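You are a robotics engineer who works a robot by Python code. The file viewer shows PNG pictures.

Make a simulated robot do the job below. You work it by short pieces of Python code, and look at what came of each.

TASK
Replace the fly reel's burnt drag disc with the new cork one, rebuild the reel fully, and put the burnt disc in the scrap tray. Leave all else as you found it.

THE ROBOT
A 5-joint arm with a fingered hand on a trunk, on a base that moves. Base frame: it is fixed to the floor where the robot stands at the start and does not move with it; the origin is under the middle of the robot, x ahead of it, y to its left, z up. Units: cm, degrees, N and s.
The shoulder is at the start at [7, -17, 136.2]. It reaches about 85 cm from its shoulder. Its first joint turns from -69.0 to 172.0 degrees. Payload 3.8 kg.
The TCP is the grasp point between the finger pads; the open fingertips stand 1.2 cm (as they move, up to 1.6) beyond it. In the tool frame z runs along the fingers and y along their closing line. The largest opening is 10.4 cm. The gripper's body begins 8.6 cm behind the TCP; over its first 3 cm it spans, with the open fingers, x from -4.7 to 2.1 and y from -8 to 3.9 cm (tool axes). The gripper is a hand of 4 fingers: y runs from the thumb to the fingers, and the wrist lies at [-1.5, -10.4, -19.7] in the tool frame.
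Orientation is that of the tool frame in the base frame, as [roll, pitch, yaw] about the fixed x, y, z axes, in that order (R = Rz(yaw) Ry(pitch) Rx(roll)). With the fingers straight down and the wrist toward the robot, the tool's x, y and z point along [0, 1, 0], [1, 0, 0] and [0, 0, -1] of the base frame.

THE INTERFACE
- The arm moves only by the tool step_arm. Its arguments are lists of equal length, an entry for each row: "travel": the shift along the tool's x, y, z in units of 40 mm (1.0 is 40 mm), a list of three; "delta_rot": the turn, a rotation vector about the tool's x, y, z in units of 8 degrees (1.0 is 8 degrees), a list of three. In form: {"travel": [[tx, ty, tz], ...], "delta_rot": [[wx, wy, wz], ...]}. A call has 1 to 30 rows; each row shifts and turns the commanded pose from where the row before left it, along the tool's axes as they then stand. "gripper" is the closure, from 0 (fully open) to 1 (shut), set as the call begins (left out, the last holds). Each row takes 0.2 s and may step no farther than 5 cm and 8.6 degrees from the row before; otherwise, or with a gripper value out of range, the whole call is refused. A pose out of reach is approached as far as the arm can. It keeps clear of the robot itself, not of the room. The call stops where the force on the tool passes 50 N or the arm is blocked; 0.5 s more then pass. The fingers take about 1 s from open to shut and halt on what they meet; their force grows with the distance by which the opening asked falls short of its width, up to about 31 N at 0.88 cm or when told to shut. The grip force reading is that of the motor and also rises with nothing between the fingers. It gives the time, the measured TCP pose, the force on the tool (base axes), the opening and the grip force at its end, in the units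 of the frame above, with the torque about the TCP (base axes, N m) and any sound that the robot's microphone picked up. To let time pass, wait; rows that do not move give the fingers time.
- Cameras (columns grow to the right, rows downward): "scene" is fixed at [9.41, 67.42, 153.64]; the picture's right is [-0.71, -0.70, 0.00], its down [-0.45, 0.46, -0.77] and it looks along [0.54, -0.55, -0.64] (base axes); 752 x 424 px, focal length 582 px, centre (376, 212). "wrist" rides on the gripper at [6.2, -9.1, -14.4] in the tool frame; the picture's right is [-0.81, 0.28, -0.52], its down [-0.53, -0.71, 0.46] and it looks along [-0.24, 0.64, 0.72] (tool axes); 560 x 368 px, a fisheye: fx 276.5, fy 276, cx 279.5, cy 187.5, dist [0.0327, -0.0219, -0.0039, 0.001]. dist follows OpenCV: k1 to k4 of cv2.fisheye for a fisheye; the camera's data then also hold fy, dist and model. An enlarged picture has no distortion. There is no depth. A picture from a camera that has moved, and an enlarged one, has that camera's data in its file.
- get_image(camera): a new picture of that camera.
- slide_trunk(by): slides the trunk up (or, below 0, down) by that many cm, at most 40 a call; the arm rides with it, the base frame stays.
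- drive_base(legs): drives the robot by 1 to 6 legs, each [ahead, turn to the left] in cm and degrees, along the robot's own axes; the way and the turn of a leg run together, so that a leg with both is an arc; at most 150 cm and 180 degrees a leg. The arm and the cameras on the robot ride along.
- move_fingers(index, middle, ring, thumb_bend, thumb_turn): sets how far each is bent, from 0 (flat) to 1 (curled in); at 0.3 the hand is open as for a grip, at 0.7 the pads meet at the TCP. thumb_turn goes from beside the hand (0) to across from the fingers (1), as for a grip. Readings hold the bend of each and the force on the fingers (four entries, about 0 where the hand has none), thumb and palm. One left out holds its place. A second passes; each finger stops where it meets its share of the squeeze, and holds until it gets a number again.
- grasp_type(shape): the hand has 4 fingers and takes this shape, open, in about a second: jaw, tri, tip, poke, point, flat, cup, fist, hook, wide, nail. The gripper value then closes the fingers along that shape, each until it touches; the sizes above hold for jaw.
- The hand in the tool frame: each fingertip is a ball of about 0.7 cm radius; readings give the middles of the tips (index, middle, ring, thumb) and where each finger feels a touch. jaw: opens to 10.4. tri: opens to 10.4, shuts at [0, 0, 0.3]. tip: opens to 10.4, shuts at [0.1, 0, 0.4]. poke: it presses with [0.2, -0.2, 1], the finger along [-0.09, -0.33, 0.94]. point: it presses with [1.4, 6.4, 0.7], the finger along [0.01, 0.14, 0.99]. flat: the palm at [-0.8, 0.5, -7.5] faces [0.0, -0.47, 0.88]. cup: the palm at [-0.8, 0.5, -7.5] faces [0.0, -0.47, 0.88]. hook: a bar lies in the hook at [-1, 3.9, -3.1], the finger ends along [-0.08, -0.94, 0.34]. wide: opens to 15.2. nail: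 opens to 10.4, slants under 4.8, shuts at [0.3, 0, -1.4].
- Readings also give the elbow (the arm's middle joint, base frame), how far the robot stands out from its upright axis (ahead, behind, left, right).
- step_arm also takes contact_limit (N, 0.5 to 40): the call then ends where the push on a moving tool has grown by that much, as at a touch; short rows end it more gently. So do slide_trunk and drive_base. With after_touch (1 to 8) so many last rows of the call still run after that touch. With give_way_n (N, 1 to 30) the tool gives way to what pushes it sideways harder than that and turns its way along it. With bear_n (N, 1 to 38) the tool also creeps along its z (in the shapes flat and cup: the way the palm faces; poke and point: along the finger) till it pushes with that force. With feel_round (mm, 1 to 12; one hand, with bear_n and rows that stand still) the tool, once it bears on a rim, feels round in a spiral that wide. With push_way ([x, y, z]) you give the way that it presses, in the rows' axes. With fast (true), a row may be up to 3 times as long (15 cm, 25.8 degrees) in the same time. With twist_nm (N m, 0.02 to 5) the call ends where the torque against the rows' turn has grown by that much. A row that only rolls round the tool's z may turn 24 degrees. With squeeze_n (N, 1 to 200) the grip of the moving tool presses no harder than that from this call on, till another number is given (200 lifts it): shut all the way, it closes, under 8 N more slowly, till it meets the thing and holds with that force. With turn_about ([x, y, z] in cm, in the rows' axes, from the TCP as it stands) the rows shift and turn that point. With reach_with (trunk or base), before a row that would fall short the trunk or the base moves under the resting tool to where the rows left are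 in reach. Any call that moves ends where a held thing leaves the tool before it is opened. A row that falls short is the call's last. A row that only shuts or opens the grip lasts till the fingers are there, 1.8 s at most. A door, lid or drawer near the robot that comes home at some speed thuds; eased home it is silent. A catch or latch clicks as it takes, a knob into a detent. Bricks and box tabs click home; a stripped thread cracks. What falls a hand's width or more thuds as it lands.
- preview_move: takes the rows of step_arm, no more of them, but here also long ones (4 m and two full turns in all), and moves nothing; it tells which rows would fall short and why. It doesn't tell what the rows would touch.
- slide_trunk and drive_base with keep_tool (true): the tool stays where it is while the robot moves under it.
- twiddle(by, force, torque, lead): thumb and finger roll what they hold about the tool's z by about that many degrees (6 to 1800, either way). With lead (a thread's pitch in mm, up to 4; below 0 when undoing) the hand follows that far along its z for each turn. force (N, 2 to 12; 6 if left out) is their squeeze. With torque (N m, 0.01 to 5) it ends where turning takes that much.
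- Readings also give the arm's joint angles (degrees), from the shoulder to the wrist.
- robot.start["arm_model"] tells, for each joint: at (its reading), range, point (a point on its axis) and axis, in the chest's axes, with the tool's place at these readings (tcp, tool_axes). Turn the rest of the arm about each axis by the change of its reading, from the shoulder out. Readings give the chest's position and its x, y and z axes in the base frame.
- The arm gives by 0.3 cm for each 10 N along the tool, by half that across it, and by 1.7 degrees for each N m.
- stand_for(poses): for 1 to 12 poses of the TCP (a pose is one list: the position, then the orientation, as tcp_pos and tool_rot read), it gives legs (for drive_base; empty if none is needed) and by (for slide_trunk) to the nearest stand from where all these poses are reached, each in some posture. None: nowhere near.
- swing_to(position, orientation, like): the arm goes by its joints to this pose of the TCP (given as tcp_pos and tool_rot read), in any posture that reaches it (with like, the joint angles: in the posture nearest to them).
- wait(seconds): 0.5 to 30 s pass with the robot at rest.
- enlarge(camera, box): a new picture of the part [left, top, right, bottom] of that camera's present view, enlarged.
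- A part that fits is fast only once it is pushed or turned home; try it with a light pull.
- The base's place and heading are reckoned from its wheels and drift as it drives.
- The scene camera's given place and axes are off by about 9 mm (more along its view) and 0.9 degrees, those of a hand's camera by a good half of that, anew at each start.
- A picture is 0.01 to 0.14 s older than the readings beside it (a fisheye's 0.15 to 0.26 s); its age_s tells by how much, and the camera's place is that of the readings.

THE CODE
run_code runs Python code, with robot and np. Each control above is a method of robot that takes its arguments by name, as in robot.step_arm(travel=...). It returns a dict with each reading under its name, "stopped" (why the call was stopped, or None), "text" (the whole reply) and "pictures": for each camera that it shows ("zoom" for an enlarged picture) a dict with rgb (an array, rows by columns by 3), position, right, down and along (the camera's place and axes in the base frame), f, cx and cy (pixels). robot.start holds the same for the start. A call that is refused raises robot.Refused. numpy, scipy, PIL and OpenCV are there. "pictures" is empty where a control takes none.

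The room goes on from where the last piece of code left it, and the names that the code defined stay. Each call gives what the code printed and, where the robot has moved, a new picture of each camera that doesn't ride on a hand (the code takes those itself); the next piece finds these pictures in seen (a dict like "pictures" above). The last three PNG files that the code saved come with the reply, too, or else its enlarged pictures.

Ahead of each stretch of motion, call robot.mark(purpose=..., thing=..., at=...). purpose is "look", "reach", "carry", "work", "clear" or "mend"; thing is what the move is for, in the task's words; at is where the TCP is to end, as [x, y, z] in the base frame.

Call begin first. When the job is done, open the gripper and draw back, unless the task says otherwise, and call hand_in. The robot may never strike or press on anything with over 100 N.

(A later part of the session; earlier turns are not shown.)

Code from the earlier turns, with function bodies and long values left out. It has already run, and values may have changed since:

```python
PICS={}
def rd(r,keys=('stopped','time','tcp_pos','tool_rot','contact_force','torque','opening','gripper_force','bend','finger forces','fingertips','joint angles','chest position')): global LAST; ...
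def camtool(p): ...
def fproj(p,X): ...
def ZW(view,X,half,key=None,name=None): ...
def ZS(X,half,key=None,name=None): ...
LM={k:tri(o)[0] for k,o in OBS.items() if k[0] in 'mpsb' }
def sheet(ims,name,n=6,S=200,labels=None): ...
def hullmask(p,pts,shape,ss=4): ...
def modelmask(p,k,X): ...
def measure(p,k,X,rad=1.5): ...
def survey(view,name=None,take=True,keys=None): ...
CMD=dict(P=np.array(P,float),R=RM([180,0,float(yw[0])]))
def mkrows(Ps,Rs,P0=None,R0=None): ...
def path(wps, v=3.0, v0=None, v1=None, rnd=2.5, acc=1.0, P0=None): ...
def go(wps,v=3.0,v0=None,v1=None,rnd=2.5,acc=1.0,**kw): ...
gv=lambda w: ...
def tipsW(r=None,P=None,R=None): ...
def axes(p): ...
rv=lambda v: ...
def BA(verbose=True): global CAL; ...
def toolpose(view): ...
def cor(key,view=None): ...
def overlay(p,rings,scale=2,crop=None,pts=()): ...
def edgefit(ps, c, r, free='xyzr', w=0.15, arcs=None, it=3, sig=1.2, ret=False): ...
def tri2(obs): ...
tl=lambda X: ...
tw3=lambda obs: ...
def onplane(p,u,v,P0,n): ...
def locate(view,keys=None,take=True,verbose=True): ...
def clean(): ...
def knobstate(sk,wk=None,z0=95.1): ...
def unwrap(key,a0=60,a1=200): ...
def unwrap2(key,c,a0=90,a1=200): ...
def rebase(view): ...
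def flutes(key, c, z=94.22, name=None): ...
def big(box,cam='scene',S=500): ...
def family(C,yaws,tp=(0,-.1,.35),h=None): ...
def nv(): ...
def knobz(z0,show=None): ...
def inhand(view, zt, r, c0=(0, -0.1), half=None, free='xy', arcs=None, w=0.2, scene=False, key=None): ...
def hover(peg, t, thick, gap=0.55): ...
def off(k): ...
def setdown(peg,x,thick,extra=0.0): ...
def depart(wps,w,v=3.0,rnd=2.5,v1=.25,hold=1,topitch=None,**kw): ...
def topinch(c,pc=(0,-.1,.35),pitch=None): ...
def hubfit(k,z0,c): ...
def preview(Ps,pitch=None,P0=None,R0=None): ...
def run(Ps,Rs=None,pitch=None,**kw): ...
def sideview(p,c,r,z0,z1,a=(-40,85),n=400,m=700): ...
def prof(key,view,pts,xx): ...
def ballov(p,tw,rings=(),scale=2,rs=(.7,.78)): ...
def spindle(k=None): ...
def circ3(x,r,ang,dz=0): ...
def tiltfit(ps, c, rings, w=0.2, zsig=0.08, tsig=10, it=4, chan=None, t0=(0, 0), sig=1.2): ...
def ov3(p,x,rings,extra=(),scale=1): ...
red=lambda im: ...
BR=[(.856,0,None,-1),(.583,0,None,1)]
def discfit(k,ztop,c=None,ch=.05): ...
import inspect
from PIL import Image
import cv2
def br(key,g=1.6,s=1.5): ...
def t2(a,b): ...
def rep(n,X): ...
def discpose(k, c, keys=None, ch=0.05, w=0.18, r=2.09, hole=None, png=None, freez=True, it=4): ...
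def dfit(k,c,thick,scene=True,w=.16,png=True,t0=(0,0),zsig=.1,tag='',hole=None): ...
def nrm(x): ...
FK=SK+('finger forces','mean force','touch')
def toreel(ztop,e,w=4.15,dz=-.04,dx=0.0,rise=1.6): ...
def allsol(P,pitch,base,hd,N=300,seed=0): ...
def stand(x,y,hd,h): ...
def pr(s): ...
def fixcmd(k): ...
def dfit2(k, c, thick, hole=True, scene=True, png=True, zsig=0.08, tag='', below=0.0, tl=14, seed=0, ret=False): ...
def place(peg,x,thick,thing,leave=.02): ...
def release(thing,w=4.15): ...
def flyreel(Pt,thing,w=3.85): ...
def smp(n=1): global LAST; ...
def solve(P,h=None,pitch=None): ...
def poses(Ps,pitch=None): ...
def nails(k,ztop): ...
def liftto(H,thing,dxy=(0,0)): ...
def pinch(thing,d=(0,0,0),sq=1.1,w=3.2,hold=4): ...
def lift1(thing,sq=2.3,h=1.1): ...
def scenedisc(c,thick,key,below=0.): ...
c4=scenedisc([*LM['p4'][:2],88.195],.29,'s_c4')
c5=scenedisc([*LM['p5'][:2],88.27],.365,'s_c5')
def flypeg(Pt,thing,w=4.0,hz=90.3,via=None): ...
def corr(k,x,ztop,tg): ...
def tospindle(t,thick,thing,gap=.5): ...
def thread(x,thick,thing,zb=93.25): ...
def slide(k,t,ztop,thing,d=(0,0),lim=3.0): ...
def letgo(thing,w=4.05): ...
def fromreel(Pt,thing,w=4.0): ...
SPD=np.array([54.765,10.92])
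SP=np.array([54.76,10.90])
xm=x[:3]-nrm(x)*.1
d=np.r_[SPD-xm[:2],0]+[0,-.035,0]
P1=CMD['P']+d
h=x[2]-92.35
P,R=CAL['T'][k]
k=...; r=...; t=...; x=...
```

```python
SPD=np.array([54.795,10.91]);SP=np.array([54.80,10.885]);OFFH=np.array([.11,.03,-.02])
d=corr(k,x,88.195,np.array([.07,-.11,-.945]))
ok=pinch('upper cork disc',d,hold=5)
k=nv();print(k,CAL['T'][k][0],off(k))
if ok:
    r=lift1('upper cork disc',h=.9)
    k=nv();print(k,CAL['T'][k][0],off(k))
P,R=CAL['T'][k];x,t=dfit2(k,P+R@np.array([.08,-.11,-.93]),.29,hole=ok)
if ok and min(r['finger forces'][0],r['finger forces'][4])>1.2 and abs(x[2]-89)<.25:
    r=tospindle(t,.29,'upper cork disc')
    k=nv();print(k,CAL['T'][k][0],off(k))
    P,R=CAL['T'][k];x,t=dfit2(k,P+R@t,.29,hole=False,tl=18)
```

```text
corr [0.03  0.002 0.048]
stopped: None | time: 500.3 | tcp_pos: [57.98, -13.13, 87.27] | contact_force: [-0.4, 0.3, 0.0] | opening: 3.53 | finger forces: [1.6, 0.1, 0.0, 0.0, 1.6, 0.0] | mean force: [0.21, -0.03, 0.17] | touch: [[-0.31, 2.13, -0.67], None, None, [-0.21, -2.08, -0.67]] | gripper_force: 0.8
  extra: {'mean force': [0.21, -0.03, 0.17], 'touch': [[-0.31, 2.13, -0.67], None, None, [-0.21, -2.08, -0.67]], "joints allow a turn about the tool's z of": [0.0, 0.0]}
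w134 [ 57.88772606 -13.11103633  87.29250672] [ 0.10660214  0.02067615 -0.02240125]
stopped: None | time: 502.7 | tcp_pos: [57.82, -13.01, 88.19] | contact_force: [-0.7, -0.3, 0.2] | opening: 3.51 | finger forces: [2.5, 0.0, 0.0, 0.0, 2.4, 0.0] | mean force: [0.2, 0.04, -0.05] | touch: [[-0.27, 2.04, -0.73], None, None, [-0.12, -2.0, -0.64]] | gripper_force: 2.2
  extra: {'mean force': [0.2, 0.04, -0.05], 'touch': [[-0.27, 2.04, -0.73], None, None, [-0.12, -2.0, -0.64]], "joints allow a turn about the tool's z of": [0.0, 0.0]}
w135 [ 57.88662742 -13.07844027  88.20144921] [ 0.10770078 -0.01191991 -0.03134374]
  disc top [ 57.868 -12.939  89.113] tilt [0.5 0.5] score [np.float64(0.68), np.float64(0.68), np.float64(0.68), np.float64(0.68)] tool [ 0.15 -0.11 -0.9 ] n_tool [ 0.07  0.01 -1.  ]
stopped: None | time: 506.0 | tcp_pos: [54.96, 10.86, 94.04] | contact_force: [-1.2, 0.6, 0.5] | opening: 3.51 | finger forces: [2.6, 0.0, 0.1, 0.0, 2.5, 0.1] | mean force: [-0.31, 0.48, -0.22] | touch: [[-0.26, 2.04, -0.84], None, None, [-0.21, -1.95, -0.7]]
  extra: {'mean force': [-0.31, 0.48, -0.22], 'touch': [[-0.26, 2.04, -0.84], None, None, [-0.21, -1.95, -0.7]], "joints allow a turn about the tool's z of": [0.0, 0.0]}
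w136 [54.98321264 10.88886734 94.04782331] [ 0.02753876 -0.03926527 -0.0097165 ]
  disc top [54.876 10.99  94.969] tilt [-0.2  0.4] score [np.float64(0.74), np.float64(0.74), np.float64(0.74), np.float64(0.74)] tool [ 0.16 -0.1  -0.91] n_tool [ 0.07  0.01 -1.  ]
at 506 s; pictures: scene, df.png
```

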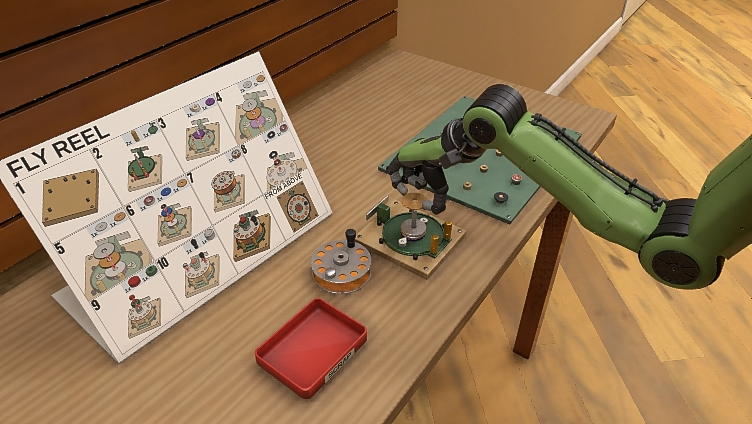

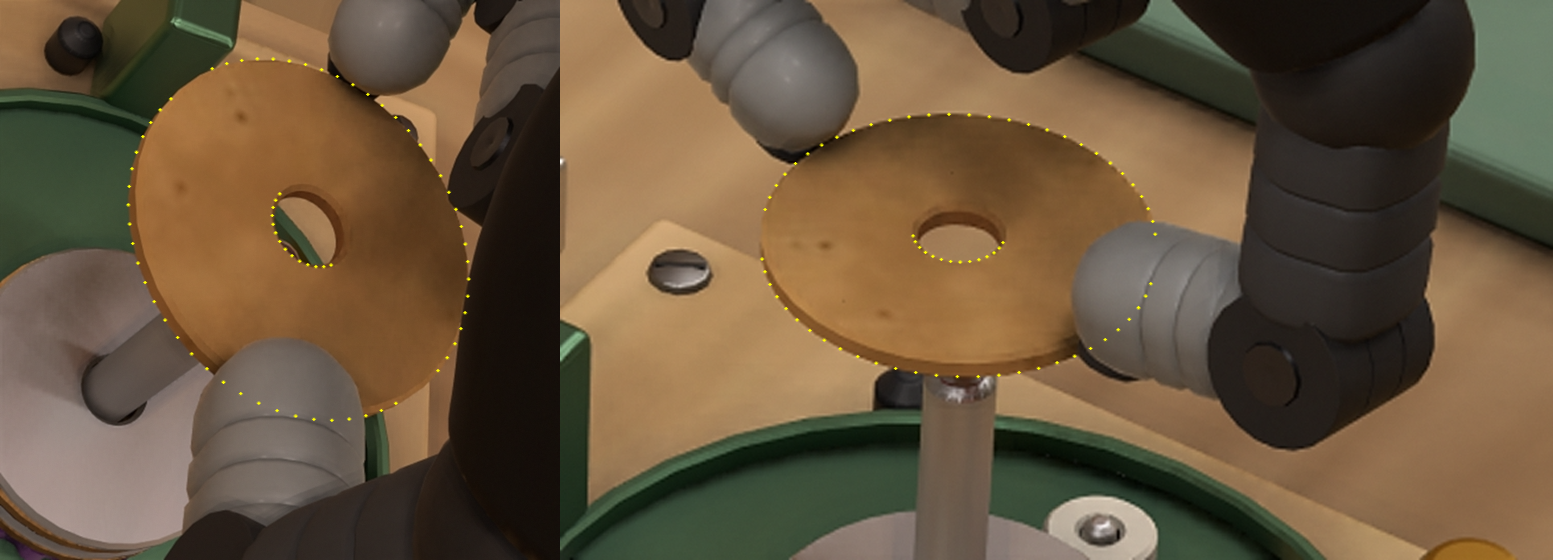

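```python
r=thread(x,.29,'upper cork disc')
k=nv();print(k,CAL['T'][k][0],off(k))
P,R=CAL['T'][k];x,t=dfit2(k,P+R@t,.29,hole=False);sp=spindle(k)
d=SPD-x[:2];print(d)
if not r['stopped'] and np.abs(d).max()<.13:
    r=slide(k,t,89.385+.29+.2,'upper cork disc',d)
    k=nv();print(k,CAL['T'][k][0],off(k))
    P,R=CAL['T'][k];x,t=dfit2(k,P+R@t,.29,hole=False)
```

```text
shift [-0.08  -0.079  0.   ]
stopped: None | time: 507.8 | tcp_pos: [54.92, 10.82, 92.67] | contact_force: [0.3, -0.5, 0.4] | opening: 3.51 | finger forces: [2.6, 0.1, 0.0, 0.1, 2.5, 0.0] | mean force: [-0.07, -0.08, -0.16] | touch: [[-0.37, 2.03, -0.84], None, None, [-0.16, -2.01, -0.7]]
  extra: {'mean force': [-0.07, -0.08, -0.16], 'touch': [[-0.37, 2.03, -0.84], None, None, [-0.16, -2.01, -0.7]], "joints allow a turn about the tool's z of": [0.0, 0.0]}
w137 [54.90949217 10.75547126 92.65745279] [ 0.02165861  0.01480863 -0.04817109]
  disc top [54.822 10.846 93.541] tilt [-0.   0.4] score [np.float64(0.75), np.float64(0.75), np.float64(0.75), np.float64(0.75)] tool [ 0.15 -0.08 -0.88] n_tool [ 0.07  0.01 -1.  ]
spindle scene [54.827 10.855] (90, 0.76)
spindle wrist [54.805 10.877] (90, 0.98)
[-0.02692539  0.06407045]
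stopped: None | time: 510.8 | tcp_pos: [54.95, 10.73, 89.02] | contact_force: [0.7, 0.2, 0.4] | opening: 3.52 | finger forces: [2.6, 0.1, 0.1, 0.0, 2.7, 0.0] | mean force: [-0.08, -0.03, 0.09] | touch: [[-0.3, 2.13, -0.85], None, None, [-0.19, -2.08, -0.7]]
  extra: {'mean force': [-0.08, -0.03, 0.09], 'touch': [[-0.3, 2.13, -0.85], None, None, [-0.19, -2.08, -0.7]], "joints allow a turn about the tool's z of": [0.0, 0.0]}
w138 [54.89693667 10.79979935 89.02200588] [ 0.00728872  0.03455099 -0.0790043 ]
  disc top [54.825 10.878 89.928] tilt [2.9 0.3] score [np.float64(0.74), np.float64(0.74), np.float64(0.74), np.float64(0.74)] tool [ 0.14 -0.07 -0.9 ] n_tool [ 0.02  0.01 -1.  ]
at 511 s; pictures: scene, df.png
```

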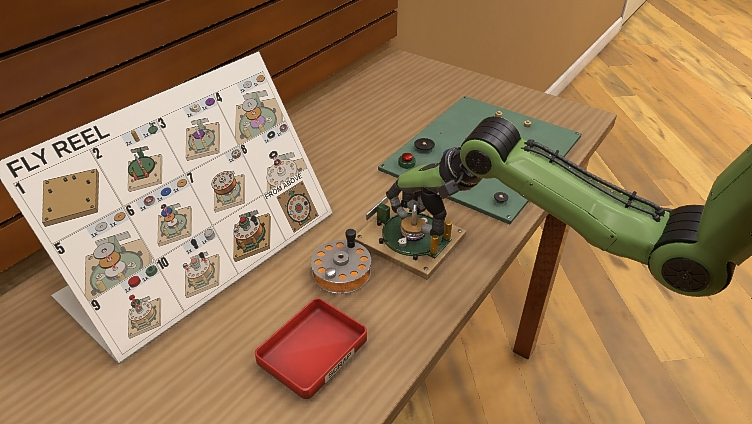

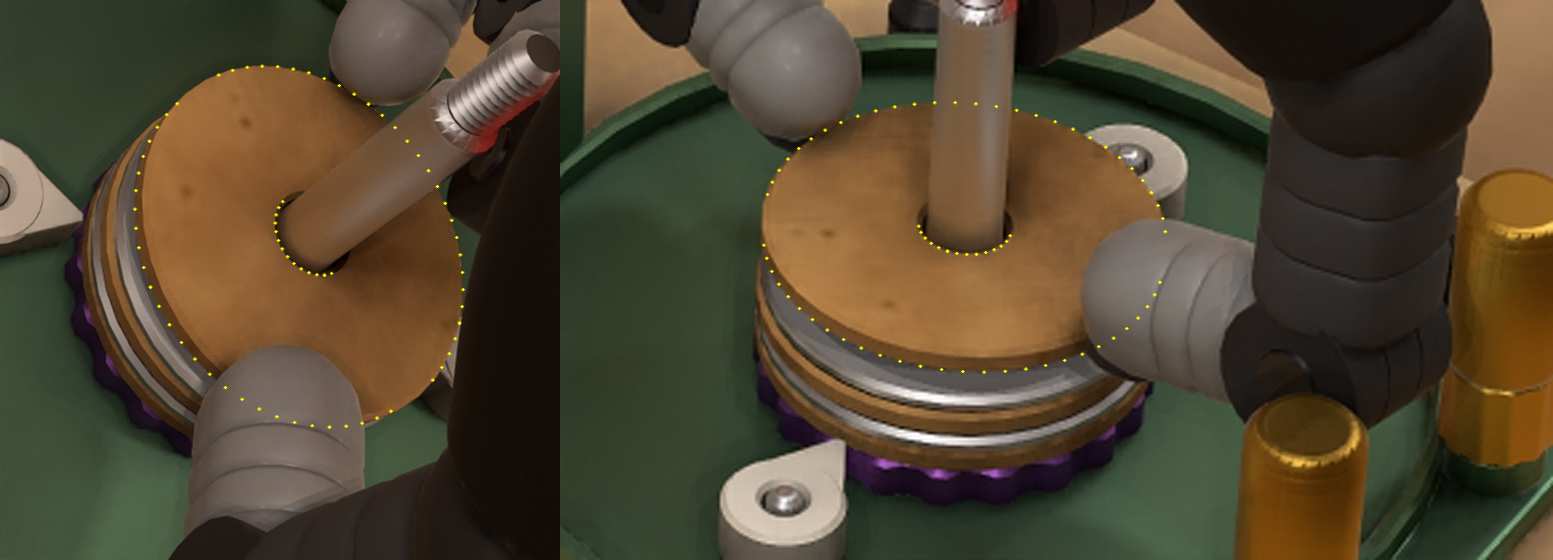

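```python
r=letgo('upper cork disc')
k=nv();x,t=dfit2(k,[54.81,10.89,89.675],.29,below=.97,hole=False,tl=6,png=False)
if abs(x[2]-89.675)<.1 and np.abs(x[3:]).max()<2.5:
    Pt=topinch(c5,[.06,-.11,-.95])+[.06,0,-.06]
    r=fromreel(Pt,'blue pressure plate',4.05)
    k=nv();print(k,CAL['T'][k][0],off(k))
    x,t=dfit2(k,c5,.365,hole=False,tl=2,zsig=.05)
    ZS([*SP,89.6],3.5,'a2','a2.png');print(spindle())
```

```text
stopped: None | time: 512.0 | tcp_pos: [54.96, 10.71, 89.02] | contact_force: [0.1, -0.4, -0.2] | opening: 4.11 | finger forces: [0.0, 0.0, 0.1, 0.0, 0.0, 0.0] | mean force: [0.09, 0.3, -0.25]
  extra: {'mean force': [0.09, 0.3, -0.25], "joints allow a turn about the tool's z of": [0.0, 0.0]}
  disc top [54.801 10.94  89.644] tilt [0.5 0.2] score [np.float64(0.81), np.float64(0.81), np.float64(0.81), np.float64(0.81)] tool [ 0.2  -0.11 -0.6 ] n_tool [ 0.06  0.   -1.  ]
stopped: None | time: 515.9 | tcp_pos: [64.54, -11.93, 87.23] | contact_force: [-0.7, 0.4, -0.3] | opening: 4.11 | finger forces: [0.0, 0.1, 0.0, 0.0, 0.0, 0.0] | mean force: [-0.11, -0.12, -0.11]
  extra: {'mean force': [-0.11, -0.12, -0.11], "joints allow a turn about the tool's z of": [0.0, 0.0]}
w140 [ 64.51245344 -11.92576037  87.26755466] [ 0.09301868 -0.01598825 -0.00943565]
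  disc top [ 64.456 -11.884  88.27 ] tilt [0.1 0.1] score [np.float64(0.67), np.float64(0.67), np.float64(0.67), np.float64(0.67)] tool [ 0.07 -0.07 -1.  ] n_tool [ 0.07  0.   -1.  ]
spindle scene [54.824 10.889] (89, 0.8)
[54.824 10.889]
at 516 s; pictures: scene, df.png, a2.png
```

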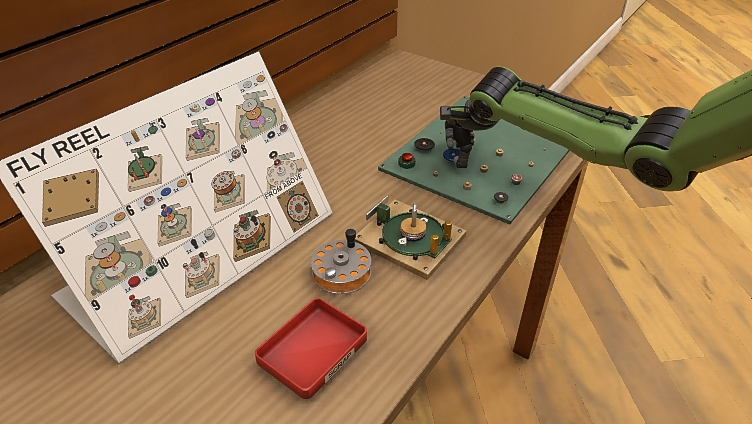

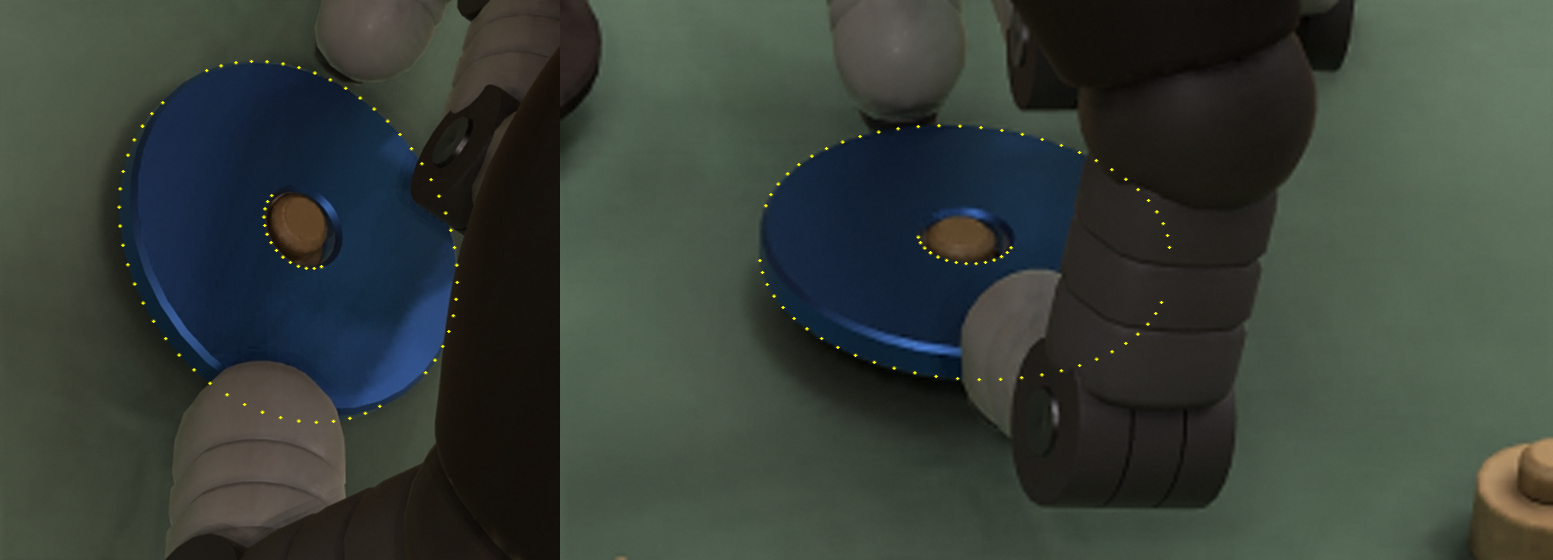

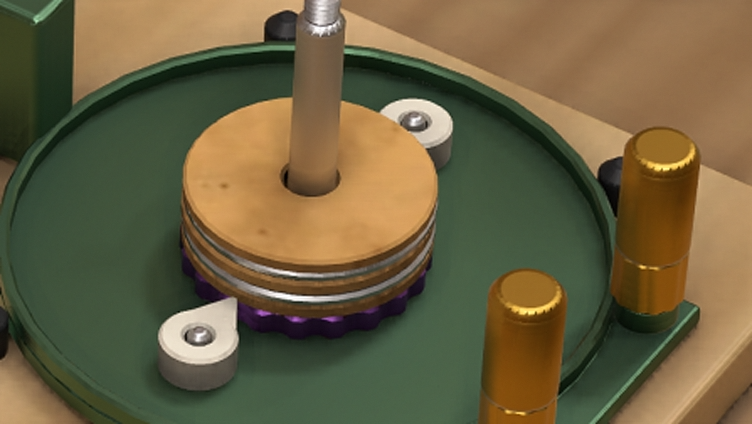

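```python
SPD=np.array([54.81,10.905]);SP=np.array([54.81,10.885]);OFFH=np.array([.05,-.01,-.02])
d=corr(k,x,88.27,np.array([.04,-.11,-.96]))
ok=pinch('blue pressure plate',d,hold=5,sq=1.3)
k=nv();print(k,CAL['T'][k][0],off(k))
if ok:
    r=lift1('blue pressure plate',h=.9,sq=3)
    k=nv();print(k,CAL['T'][k][0],off(k))
P,R=CAL['T'][k];x,t=dfit2(k,P+R@np.array([.08,-.11,-.92]),.365,hole=ok,tl=18)
if ok and min(r['finger forces'][0],r['finger forces'][4])>1.2 and abs(x[2]-89.05)<.3:
    r=tospindle(t,.365,'blue pressure plate')
    k=nv();print(k,CAL['T'][k][0],off(k))
    P,R=CAL['T'][k];x,t=dfit2(k,P+R@t,.365,hole=False,tl=20)
```

```text
corr [ 0.046 -0.004  0.042]
stopped: None | time: 518.3 | tcp_pos: [64.51, -11.92, 87.38] | contact_force: [-0.1, -2.0, 0.5] | opening: 3.53 | finger forces: [1.6, 0.1, 0.1, 0.0, 0.2, 0.1] | mean force: [0.8, -0.86, 0.21] | touch: [[-0.18, 1.98, -0.77], None, None, None] | gripper_force: 0.9
  extra: {'mean force': [0.8, -0.86, 0.21], 'touch': [[-0.18, 1.98, -0.77], None, None, None], "joints allow a turn about the tool's z of": [0.0, 0.0]}
w141 [ 64.53863476 -11.96768924  87.3592539 ] [ 0.11238773  0.02230813 -0.05932953]
  disc top [ 64.455 -11.859  88.276] tilt [0.3 0.3] score [np.float64(0.7), np.float64(0.7), np.float64(0.7), np.float64(0.7)] tool [ 0.1  -0.13 -0.91] n_tool [ 0.07  0.   -1.  ]
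at 518 s; pictures: scene, df.png
```

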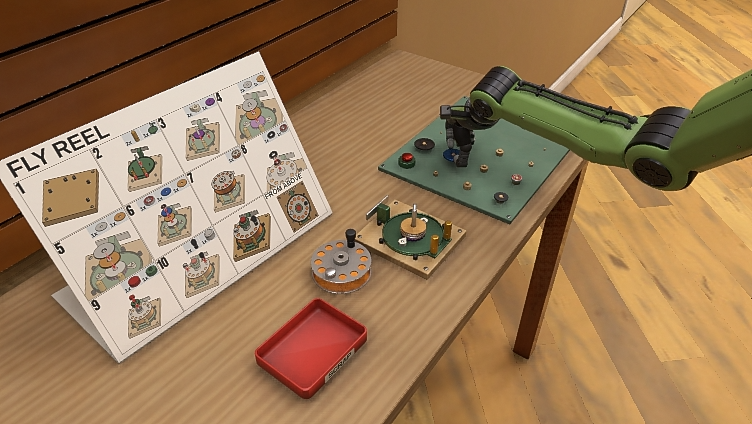

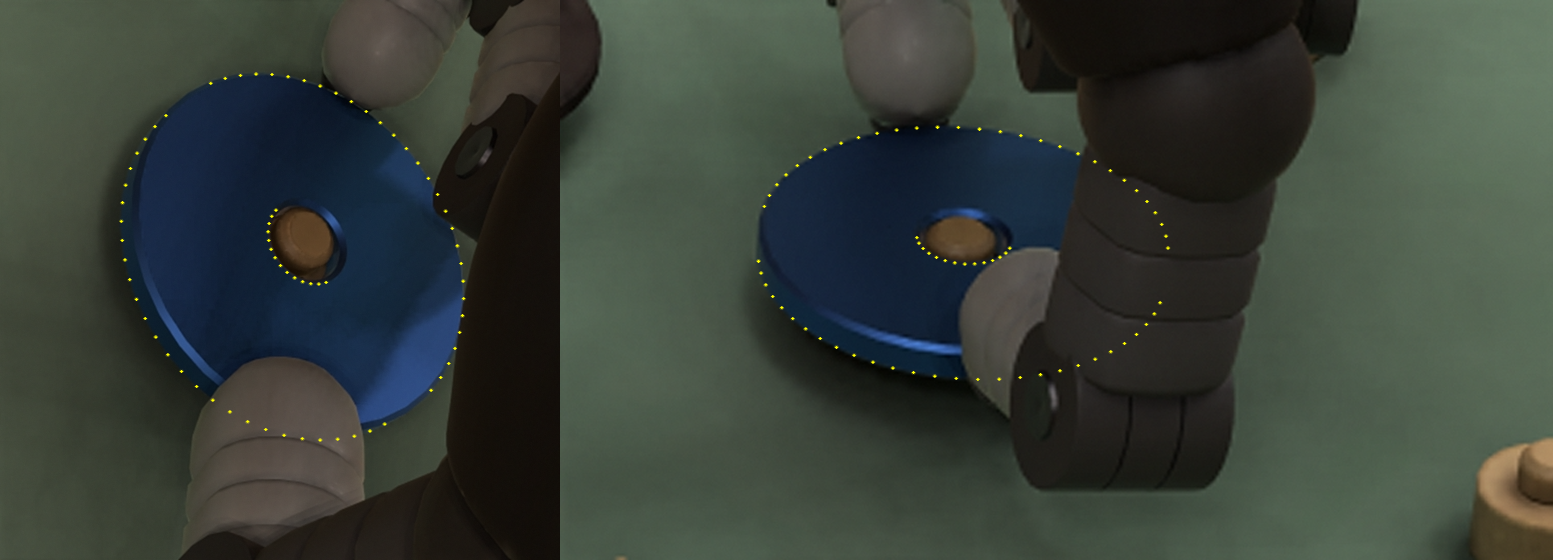

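```python
ok=pinch('blue pressure plate',CMD['R']@np.array([0,.05,.02]),hold=3,sq=2.0,w=3.15)
if ok:
    r=lift1('blue pressure plate',h=.9,sq=3)
k=nv();print(k,CAL['T'][k][0],off(k))
P,R=CAL['T'][k];x,t=dfit2(k,P+R@np.array([.08,-.11,-.9]),.365,hole=ok,tl=18)
if ok and min(r['finger forces'][0],r['finger forces'][4])>1.2 and abs(x[2]-89.05)<.3:
    r=tospindle(t,.365,'blue pressure plate')
    k=nv();print(k,CAL['T'][k][0],off(k))
    P,R=CAL['T'][k];x,t=dfit2(k,P+R@t,.365,hole=False,tl=20)
```

```text
stopped: None | time: 519.3 | tcp_pos: [64.52, -11.92, 87.36] | contact_force: [-1.1, 0.0, 1.0] | opening: 3.56 | finger forces: [1.9, 0.0, 0.0, 0.0, 1.7, 0.1] | mean force: [0.57, -0.34, 0.42] | touch: [[-0.22, 1.98, -0.81], None, None, [-0.23, -2.04, -0.68]] | gripper_force: 1.5
  extra: {'mean force': [0.57, -0.34, 0.42], 'touch': [[-0.22, 1.98, -0.81], None, None, [-0.23, -2.04, -0.68]], "joints allow a turn about the tool's z of": [0.0, 0.0]}
stopped: None | time: 521.4 | tcp_pos: [64.66, -12.04, 88.25] | contact_force: [0.3, -0.6, 0.1] | opening: 3.53 | finger forces: [3.3, 0.0, 0.0, 0.1, 3.2, 0.1] | mean force: [0.03, 0.04, -0.31] | touch: [[-0.3, 1.97, -0.75], None, None, [-0.16, -2.1, -0.68]] | gripper_force: 2.7
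  extra: {'mean force': [0.03, 0.04, -0.31], 'touch': [[-0.3, 1.97, -0.75], None, None, [-0.16, -2.1, -0.68]], "joints allow a turn about the tool's z of": [0.0, 0.0]}
w142 [ 64.61901954 -11.99219925  88.24312026] [ 0.0726831   0.01771529 -0.06314958]
  disc top [ 64.556 -11.869  89.139] tilt [-1.5  0.8] score [np.float64(0.72), np.float64(0.72), np.float64(0.72), np.float64(0.72)] tool [ 0.12 -0.12 -0.89] n_tool [ 0.09 -0.   -1.  ]
stopped: None | time: 524.7 | tcp_pos: [54.94, 10.82, 94.19] | contact_force: [0.0, -0.3, -0.8] | opening: 3.53 | finger forces: [3.1, 0.1, 0.0, 0.1, 3.2, 0.1] | mean force: [0.1, -0.01, -0.07] | touch: [[-0.35, 2.0, -0.77], None, None, [-0.2, -2.14, -0.7]]
  extra: {'mean force': [0.1, -0.01, -0.07], 'touch': [[-0.35, 2.0, -0.77], None, None, [-0.2, -2.14, -0.7]], "joints allow a turn about the tool's z of": [0.0, 0.0]}
w143 [54.90665951 10.80698281 94.19802952] [ 0.07636227  0.02707213 -0.06862082]
  disc top [54.791 10.87  95.051] tilt [-5.8  0.5] score [np.float64(0.84), np.float64(0.84), np.float64(0.84), np.float64(0.84)] tool [ 0.12 -0.12 -0.85] n_tool [ 0.17  0.01 -0.99]
at 525 s; pictures: scene, df.png
```

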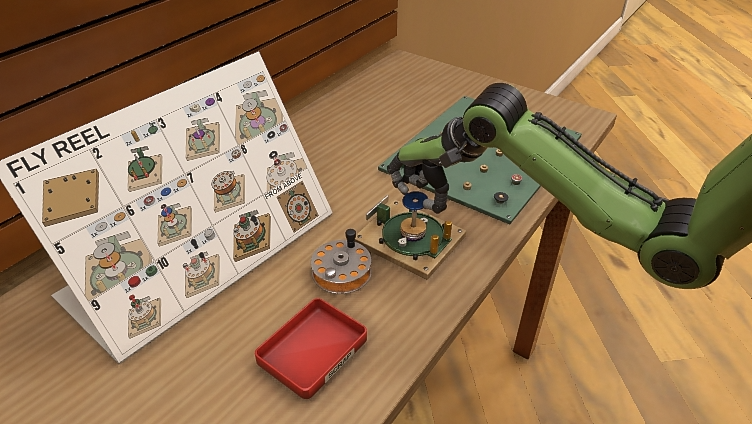

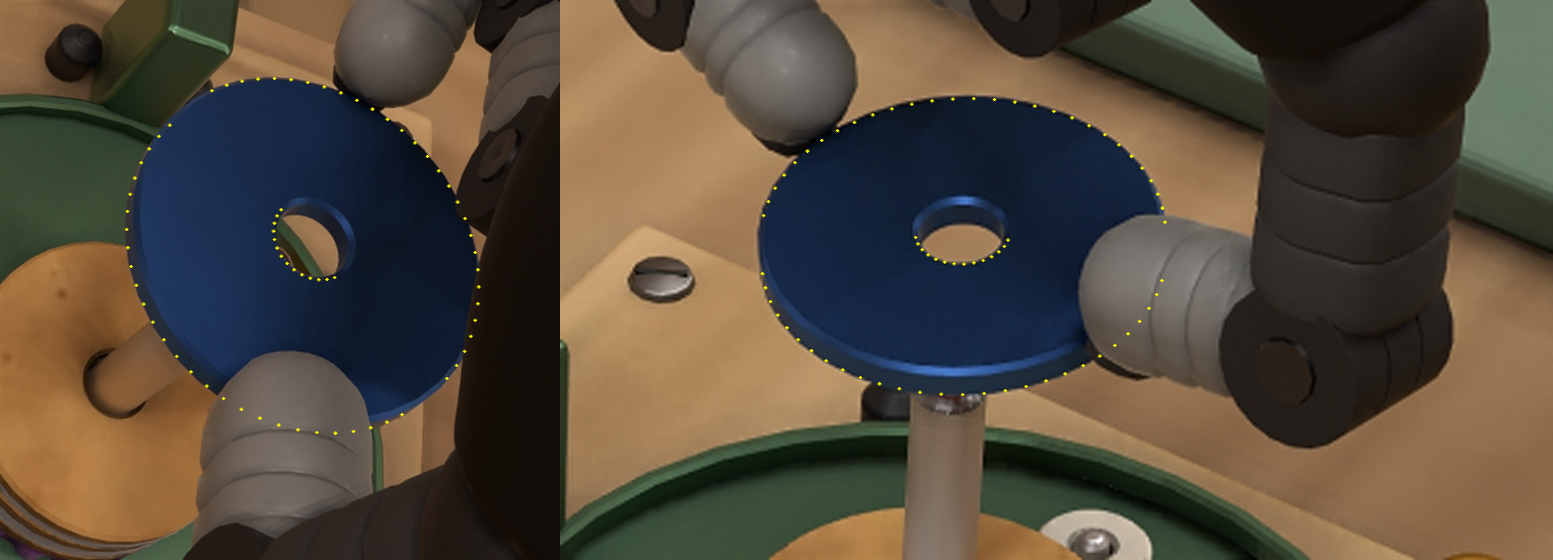

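```python
r=thread(x,.365,'blue pressure plate')
k=nv();print(k,CAL['T'][k][0],off(k))
P,R=CAL['T'][k];x,t=dfit2(k,P+R@t,.365,hole=False);sp=spindle(k)
d=SPD-(x[:3]-nrm(x)*.18)[:2];print(d)
if not r['stopped'] and np.abs(d).max()<.13:
    r=slide(k,t,89.66+.365+.2,'blue pressure plate',d)
    k=nv();print(k,CAL['T'][k][0],off(k))
    P,R=CAL['T'][k];x,t=dfit2(k,P+R@t,.365,hole=False)
```

```text
shift [0.02  0.053 0.   ]
stopped: None | time: 526.5 | tcp_pos: [55.02, 10.66, 92.84] | contact_force: [0.5, 0.9, 0.2] | opening: 3.53 | finger forces: [3.3, 0.0, 0.1, 0.1, 3.2, 0.0] | mean force: [0.0, 0.37, -0.44] | touch: [[-0.27, 1.99, -0.82], None, None, [-0.2, -2.14, -0.66]]
  extra: {'mean force': [0.0, 0.37, -0.44], 'touch': [[-0.27, 1.99, -0.82], None, None, [-0.2, -2.14, -0.66]], "joints allow a turn about the tool's z of": [0.0, 0.0]}
w144 [54.95400321 10.83692406 92.73180159] [ 0.04937236  0.05031407 -0.03801084]
  disc top [54.842 10.918 93.6  ] tilt [-6.2  0. ] score [np.float64(0.84), np.float64(0.84), np.float64(0.84), np.float64(0.84)] tool [ 0.14 -0.11 -0.86] n_tool [ 0.18 -0.   -0.98]
spindle scene [54.845 10.883] (81, 0.75)
spindle wrist [54.83  10.898] (83, 0.9)
[-0.03219493  0.00660464]
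stopped: None | time: 529.5 | tcp_pos: [54.94, 10.95, 89.41] | contact_force: [-0.2, -1.0, -0.3] | opening: 3.56 | finger forces: [3.3, 0.0, 0.0, 0.0, 3.3, 0.0] | mean force: [-0.41, 0.18, -0.18] | touch: [[-0.28, 1.99, -0.78], None, None, [-0.17, -2.09, -0.75]]
  extra: {'mean force': [-0.41, 0.18, -0.18], 'touch': [[-0.28, 1.99, -0.78], None, None, [-0.17, -2.09, -0.75]], "joints allow a turn about the tool's z of": [0.0, 0.0]}
w145 [54.92103409 10.90373378 89.33952705] [ 0.05014655 -0.00989102 -0.02033764]
  disc top [54.78  10.995 90.246] tilt [-5.2  0.3] score [np.float64(0.79), np.float64(0.79), np.float64(0.79), np.float64(0.79)] tool [ 0.15 -0.14 -0.9 ] n_tool [ 0.16  0.01 -0.99]
at 530 s; pictures: scene, df.png
```

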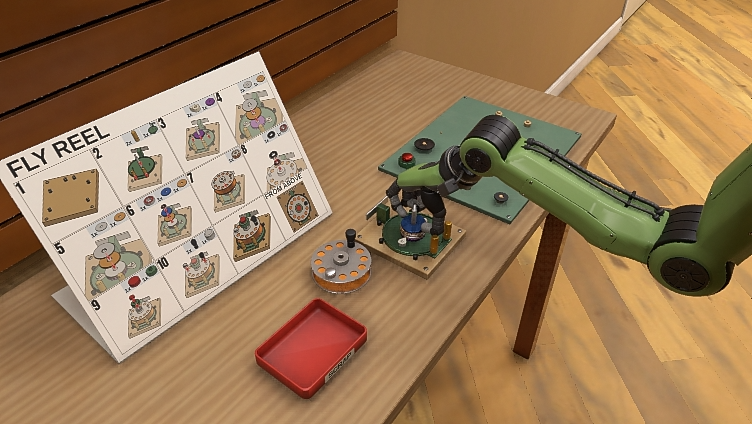

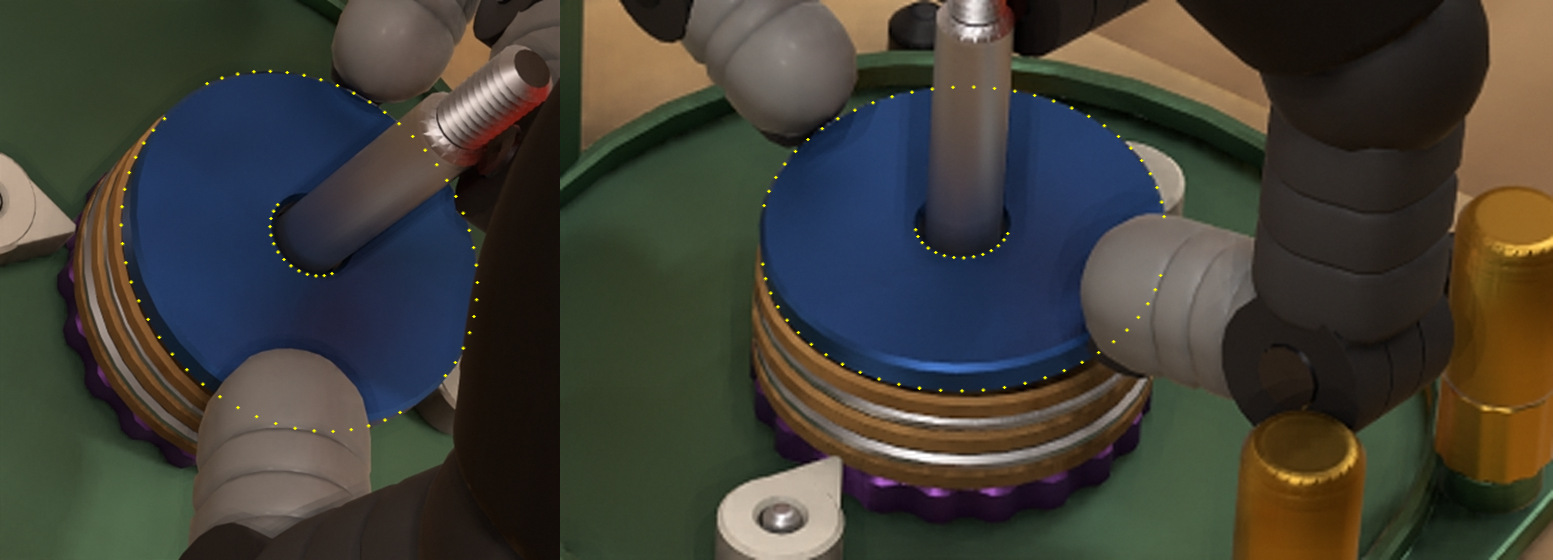

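```python
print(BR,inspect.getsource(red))
def bfit(k,c,scene=True,zsig=.05,tsig=10,png=True,w=.2,tag=''):
    ps=[];key=k+'_b'+tag
    if k!='s' and(key in PICS or ZW(k,c,1.9,key)): ps.append(cor(key,k))
    if scene: ZS(c,1.9,'s'+key);ps.append(cor('s'+key))
    x,q=tiltfit(ps,c,BR,chan=red,zsig=zsig,tsig=tsig,w=w);t=None
    if k!='s': P,R=CAL['T'][k];t=R.T@(x[:3]-P)
    print('  bearing top',x[:3],'tilt',x[3:].round(1),q,'tool',None if t is None else t.round(2))
    if png:
        o=[ov3(p,x,BR) for p in ps];o=[cv2.resize(i,(int(i.shape[1]*560/i.shape[0]),560),interpolation=cv2.INTER_CUBIC) for i in o];Image.fromarray(np.hstack(o)).save('df.png')
    return x,t
r=letgo('blue pressure plate')
k=nv();x,t=dfit2(k,[54.80,10.92,90.02],.365,below=1.26,hole=False,tl=6,png=False)
b7,_=bfit('s',np.r_[LM['p7'][:2],88.405],zsig=.002,tsig=.1,png=False)
if abs(x[2]-90.02)<.1 and np.abs(x[3:]).max()<2.5:
    c=b7[:3] if np.linalg.norm(b7[:2]-LM['p7'][:2])<.15 else np.r_[LM['p7'][:2],88.405]
    Pt=topinch(c,[.1,-.11,-1.02])+[.08,0,-.05]
    P0=CMD['P'].copy();robot.mark(purpose='reach',thing='lower bearing',at=Pt.tolist())
    r=run(path([P0+[0,-.06,1.0],np.r_[P0[0],P0[1]-.15,92.8],[P0[0]+1,P0[1]-4,92.8]],v=3,v0=.35,v1=2.2,rnd=[.5,1.3],acc=.5),quiet=True)
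    r=run(path([[P0[0]+3.3,P0[1]-11,92.8],np.r_[Pt[:2],90.3],Pt],v=3,v0=2.2,v1=.12,rnd=[4,2],acc=.5),hold=3,gripper=gv(2.1),squeeze_n=8,quiet=True);rd(r,FK)
    k=nv();print(k,CAL['T'][k][0],off(k))
    x,t=bfit(k,c)
    ZS([*SP,89.8],3.5,'a2','a2.png');print(spindle())
```

```text
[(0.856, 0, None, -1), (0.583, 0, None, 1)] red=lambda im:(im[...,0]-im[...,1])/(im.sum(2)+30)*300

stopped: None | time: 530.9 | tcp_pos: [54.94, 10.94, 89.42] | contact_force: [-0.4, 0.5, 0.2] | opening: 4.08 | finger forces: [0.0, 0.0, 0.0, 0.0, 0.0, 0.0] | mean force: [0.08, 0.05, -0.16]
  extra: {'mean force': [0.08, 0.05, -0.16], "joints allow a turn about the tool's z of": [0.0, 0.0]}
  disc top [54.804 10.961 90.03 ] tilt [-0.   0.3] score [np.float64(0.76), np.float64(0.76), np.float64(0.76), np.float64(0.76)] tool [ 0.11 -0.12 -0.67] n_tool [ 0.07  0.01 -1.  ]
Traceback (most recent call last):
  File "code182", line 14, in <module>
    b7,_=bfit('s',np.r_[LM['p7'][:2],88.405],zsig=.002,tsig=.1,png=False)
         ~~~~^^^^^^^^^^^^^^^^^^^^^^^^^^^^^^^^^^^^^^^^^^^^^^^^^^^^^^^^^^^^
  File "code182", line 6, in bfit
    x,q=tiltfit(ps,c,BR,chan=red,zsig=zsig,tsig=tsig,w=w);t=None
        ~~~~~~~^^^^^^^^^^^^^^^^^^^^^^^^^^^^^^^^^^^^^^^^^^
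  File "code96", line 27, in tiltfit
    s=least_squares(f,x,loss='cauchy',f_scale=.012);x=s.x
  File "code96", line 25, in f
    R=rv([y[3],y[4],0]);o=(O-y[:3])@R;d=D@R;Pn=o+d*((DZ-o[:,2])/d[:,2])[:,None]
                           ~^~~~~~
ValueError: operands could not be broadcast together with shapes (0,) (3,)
at 531 s; pictures: scene, 2893_zoom.png, 2894_zoom.png, 2895_zoom.png
```

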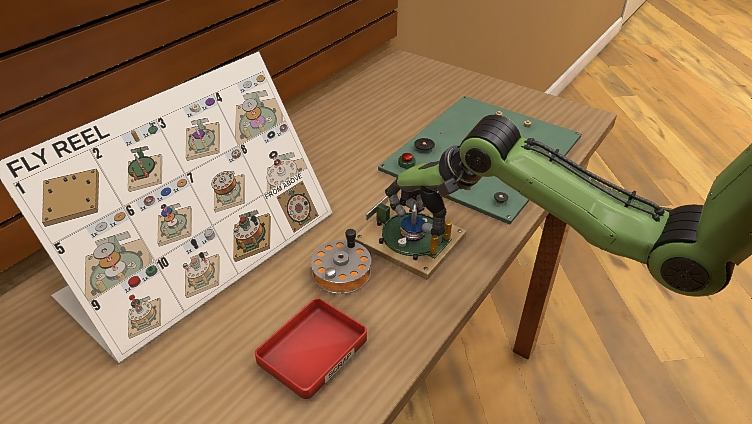

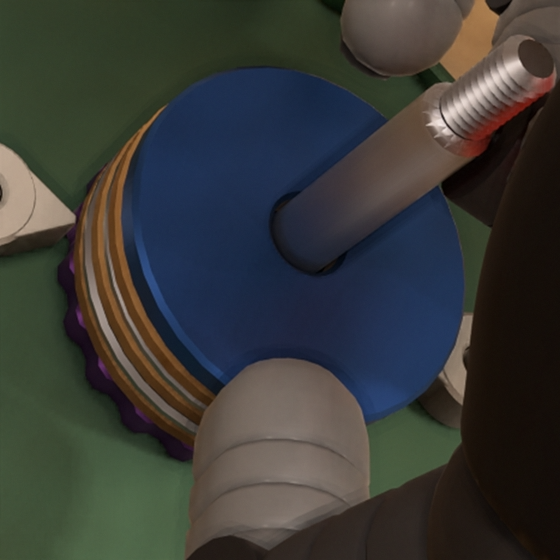

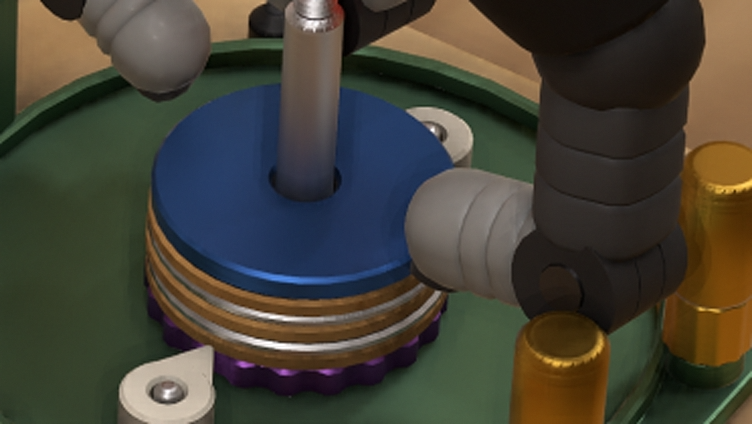

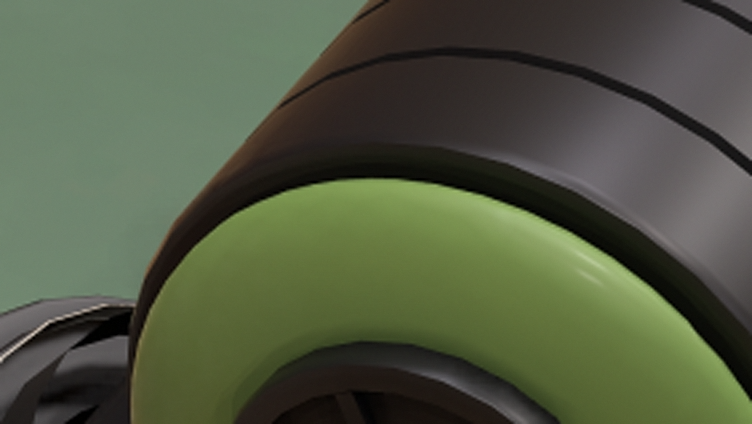

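```python
c=np.r_[LM['p7'][:2],88.405]
Pt=topinch(c,[.1,-.11,-1.02])+[.08,0,-.05]
P0=CMD['P'].copy()
r=run([P0+[0,-.02,.3],P0+[0,-.05,.8]],quiet=True)
robot.mark(purpose='reach',thing='lower bearing',at=Pt.tolist())
r=run(path([np.r_[P0[0],P0[1]-.15,92.8],[P0[0]+3.3,P0[1]-9,92.8],np.r_[Pt[:2],90.3],Pt],v=3,v0=.6,v1=.12,rnd=[1.3,4,2],acc=.5),hold=3,gripper=gv(2.2),quiet=True);rd(r,FK)
k=nv();print(k,CAL['T'][k][0],off(k))
x,t=bfit(k,c)
ZS([*SP,89.8],3.5,'a2','a2.png');print(spindle())
```

```text
stopped: None | time: 536.0 | tcp_pos: [65.74, -18.81, 87.31] | contact_force: [0.0, 0.7, -0.7] | opening: 2.19 | finger forces: [0.1, 0.0, 0.0, 0.0, 0.1, 0.0] | mean force: [0.14, 0.43, 0.02]
  extra: {'mean force': [0.14, 0.43, 0.02], "joints allow a turn about the tool's z of": [0.0, 0.0]}
w147 [ 65.6705924  -18.81101623  87.32777169] [0.10375401 0.09636058 0.00278882]
  bearing top [ 65.574 -18.642  88.369] tilt [0.6 0.3] (242, 0.91) tool [ 0.12 -0.19 -1.04]
spindle scene [54.832 10.923] (89, 0.9)
[54.832 10.923]
at 536 s; pictures: scene, df.png, a2.png
```

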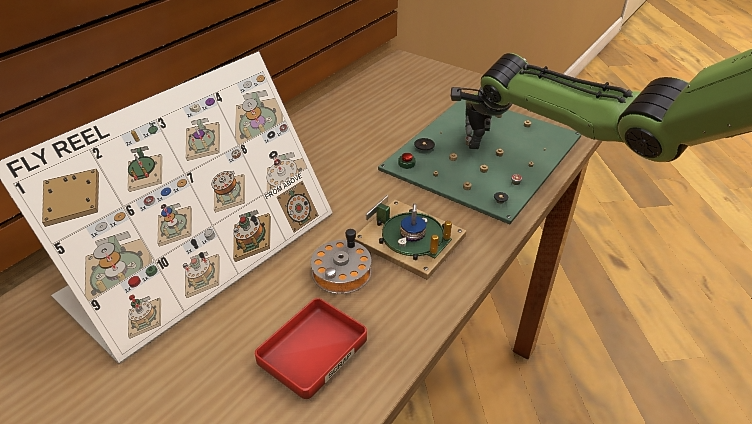

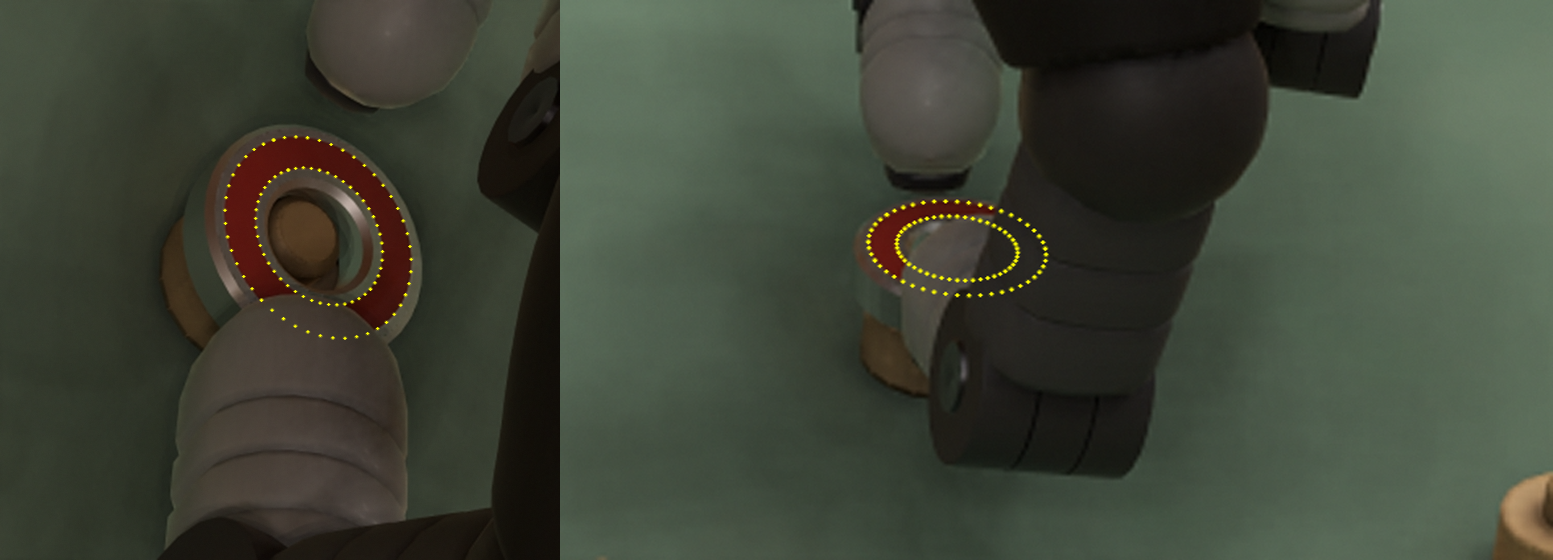

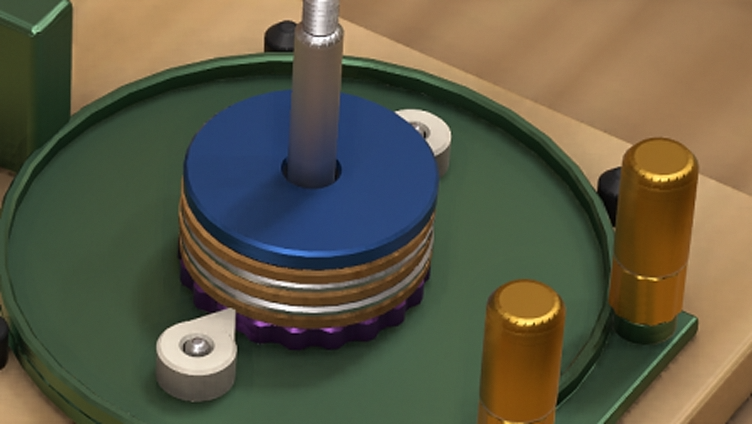

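```python
SPD=np.array([54.82,10.935]);SP=np.array([54.82,10.91]);OFFH=np.array([.07,.03,-.05])
d=corr(k,x,88.39,np.array([.1,-.11,-1.0]))
ok=pinch('lower bearing',d,hold=4,sq=2.0,w=.9)
if ok: r=lift1('lower bearing',h=.9,sq=3)
k=nv();print(k,CAL['T'][k][0],off(k))
P,R=CAL['T'][k];x,t=bfit(k,P+R@np.array([.1,-.11,-.98]))
if ok and min(r['finger forces'][0],r['finger forces'][4])>1.2 and abs(x[2]-89.25)<.3:
    r=tospindle(t,.5,'lower bearing')
    k=nv();print(k,CAL['T'][k][0],off(k))
    P,R=CAL['T'][k];x,t=bfit(k,P+R@t)
```

```text
corr [-0.044  0.083  0.058]
stopped: None | time: 537.3 | tcp_pos: [65.71, -18.61, 87.51] | contact_force: [0.0, -1.8, 0.2] | opening: 1.64 | finger forces: [1.5, 0.0, 0.1, 0.0, 0.2, 0.0] | mean force: [0.48, -0.86, 0.23] | touch: [[-0.31, 0.87, -0.79], None, None, None] | gripper_force: 1.9
  extra: {'mean force': [0.48, -0.86, 0.23], 'touch': [[-0.31, 0.87, -0.79], None, None, None], "joints allow a turn about the tool's z of": [0.0, 0.0]}
w148 [ 65.6597497  -18.68289025  87.44367819] [ 0.07100532  0.05171833 -0.05512304]
  bearing top [ 65.604 -18.577  88.393] tilt [-1.8 -0.1] (189, 0.95) tool [ 0.1  -0.11 -0.94]
at 537 s; pictures: scene, df.png
```

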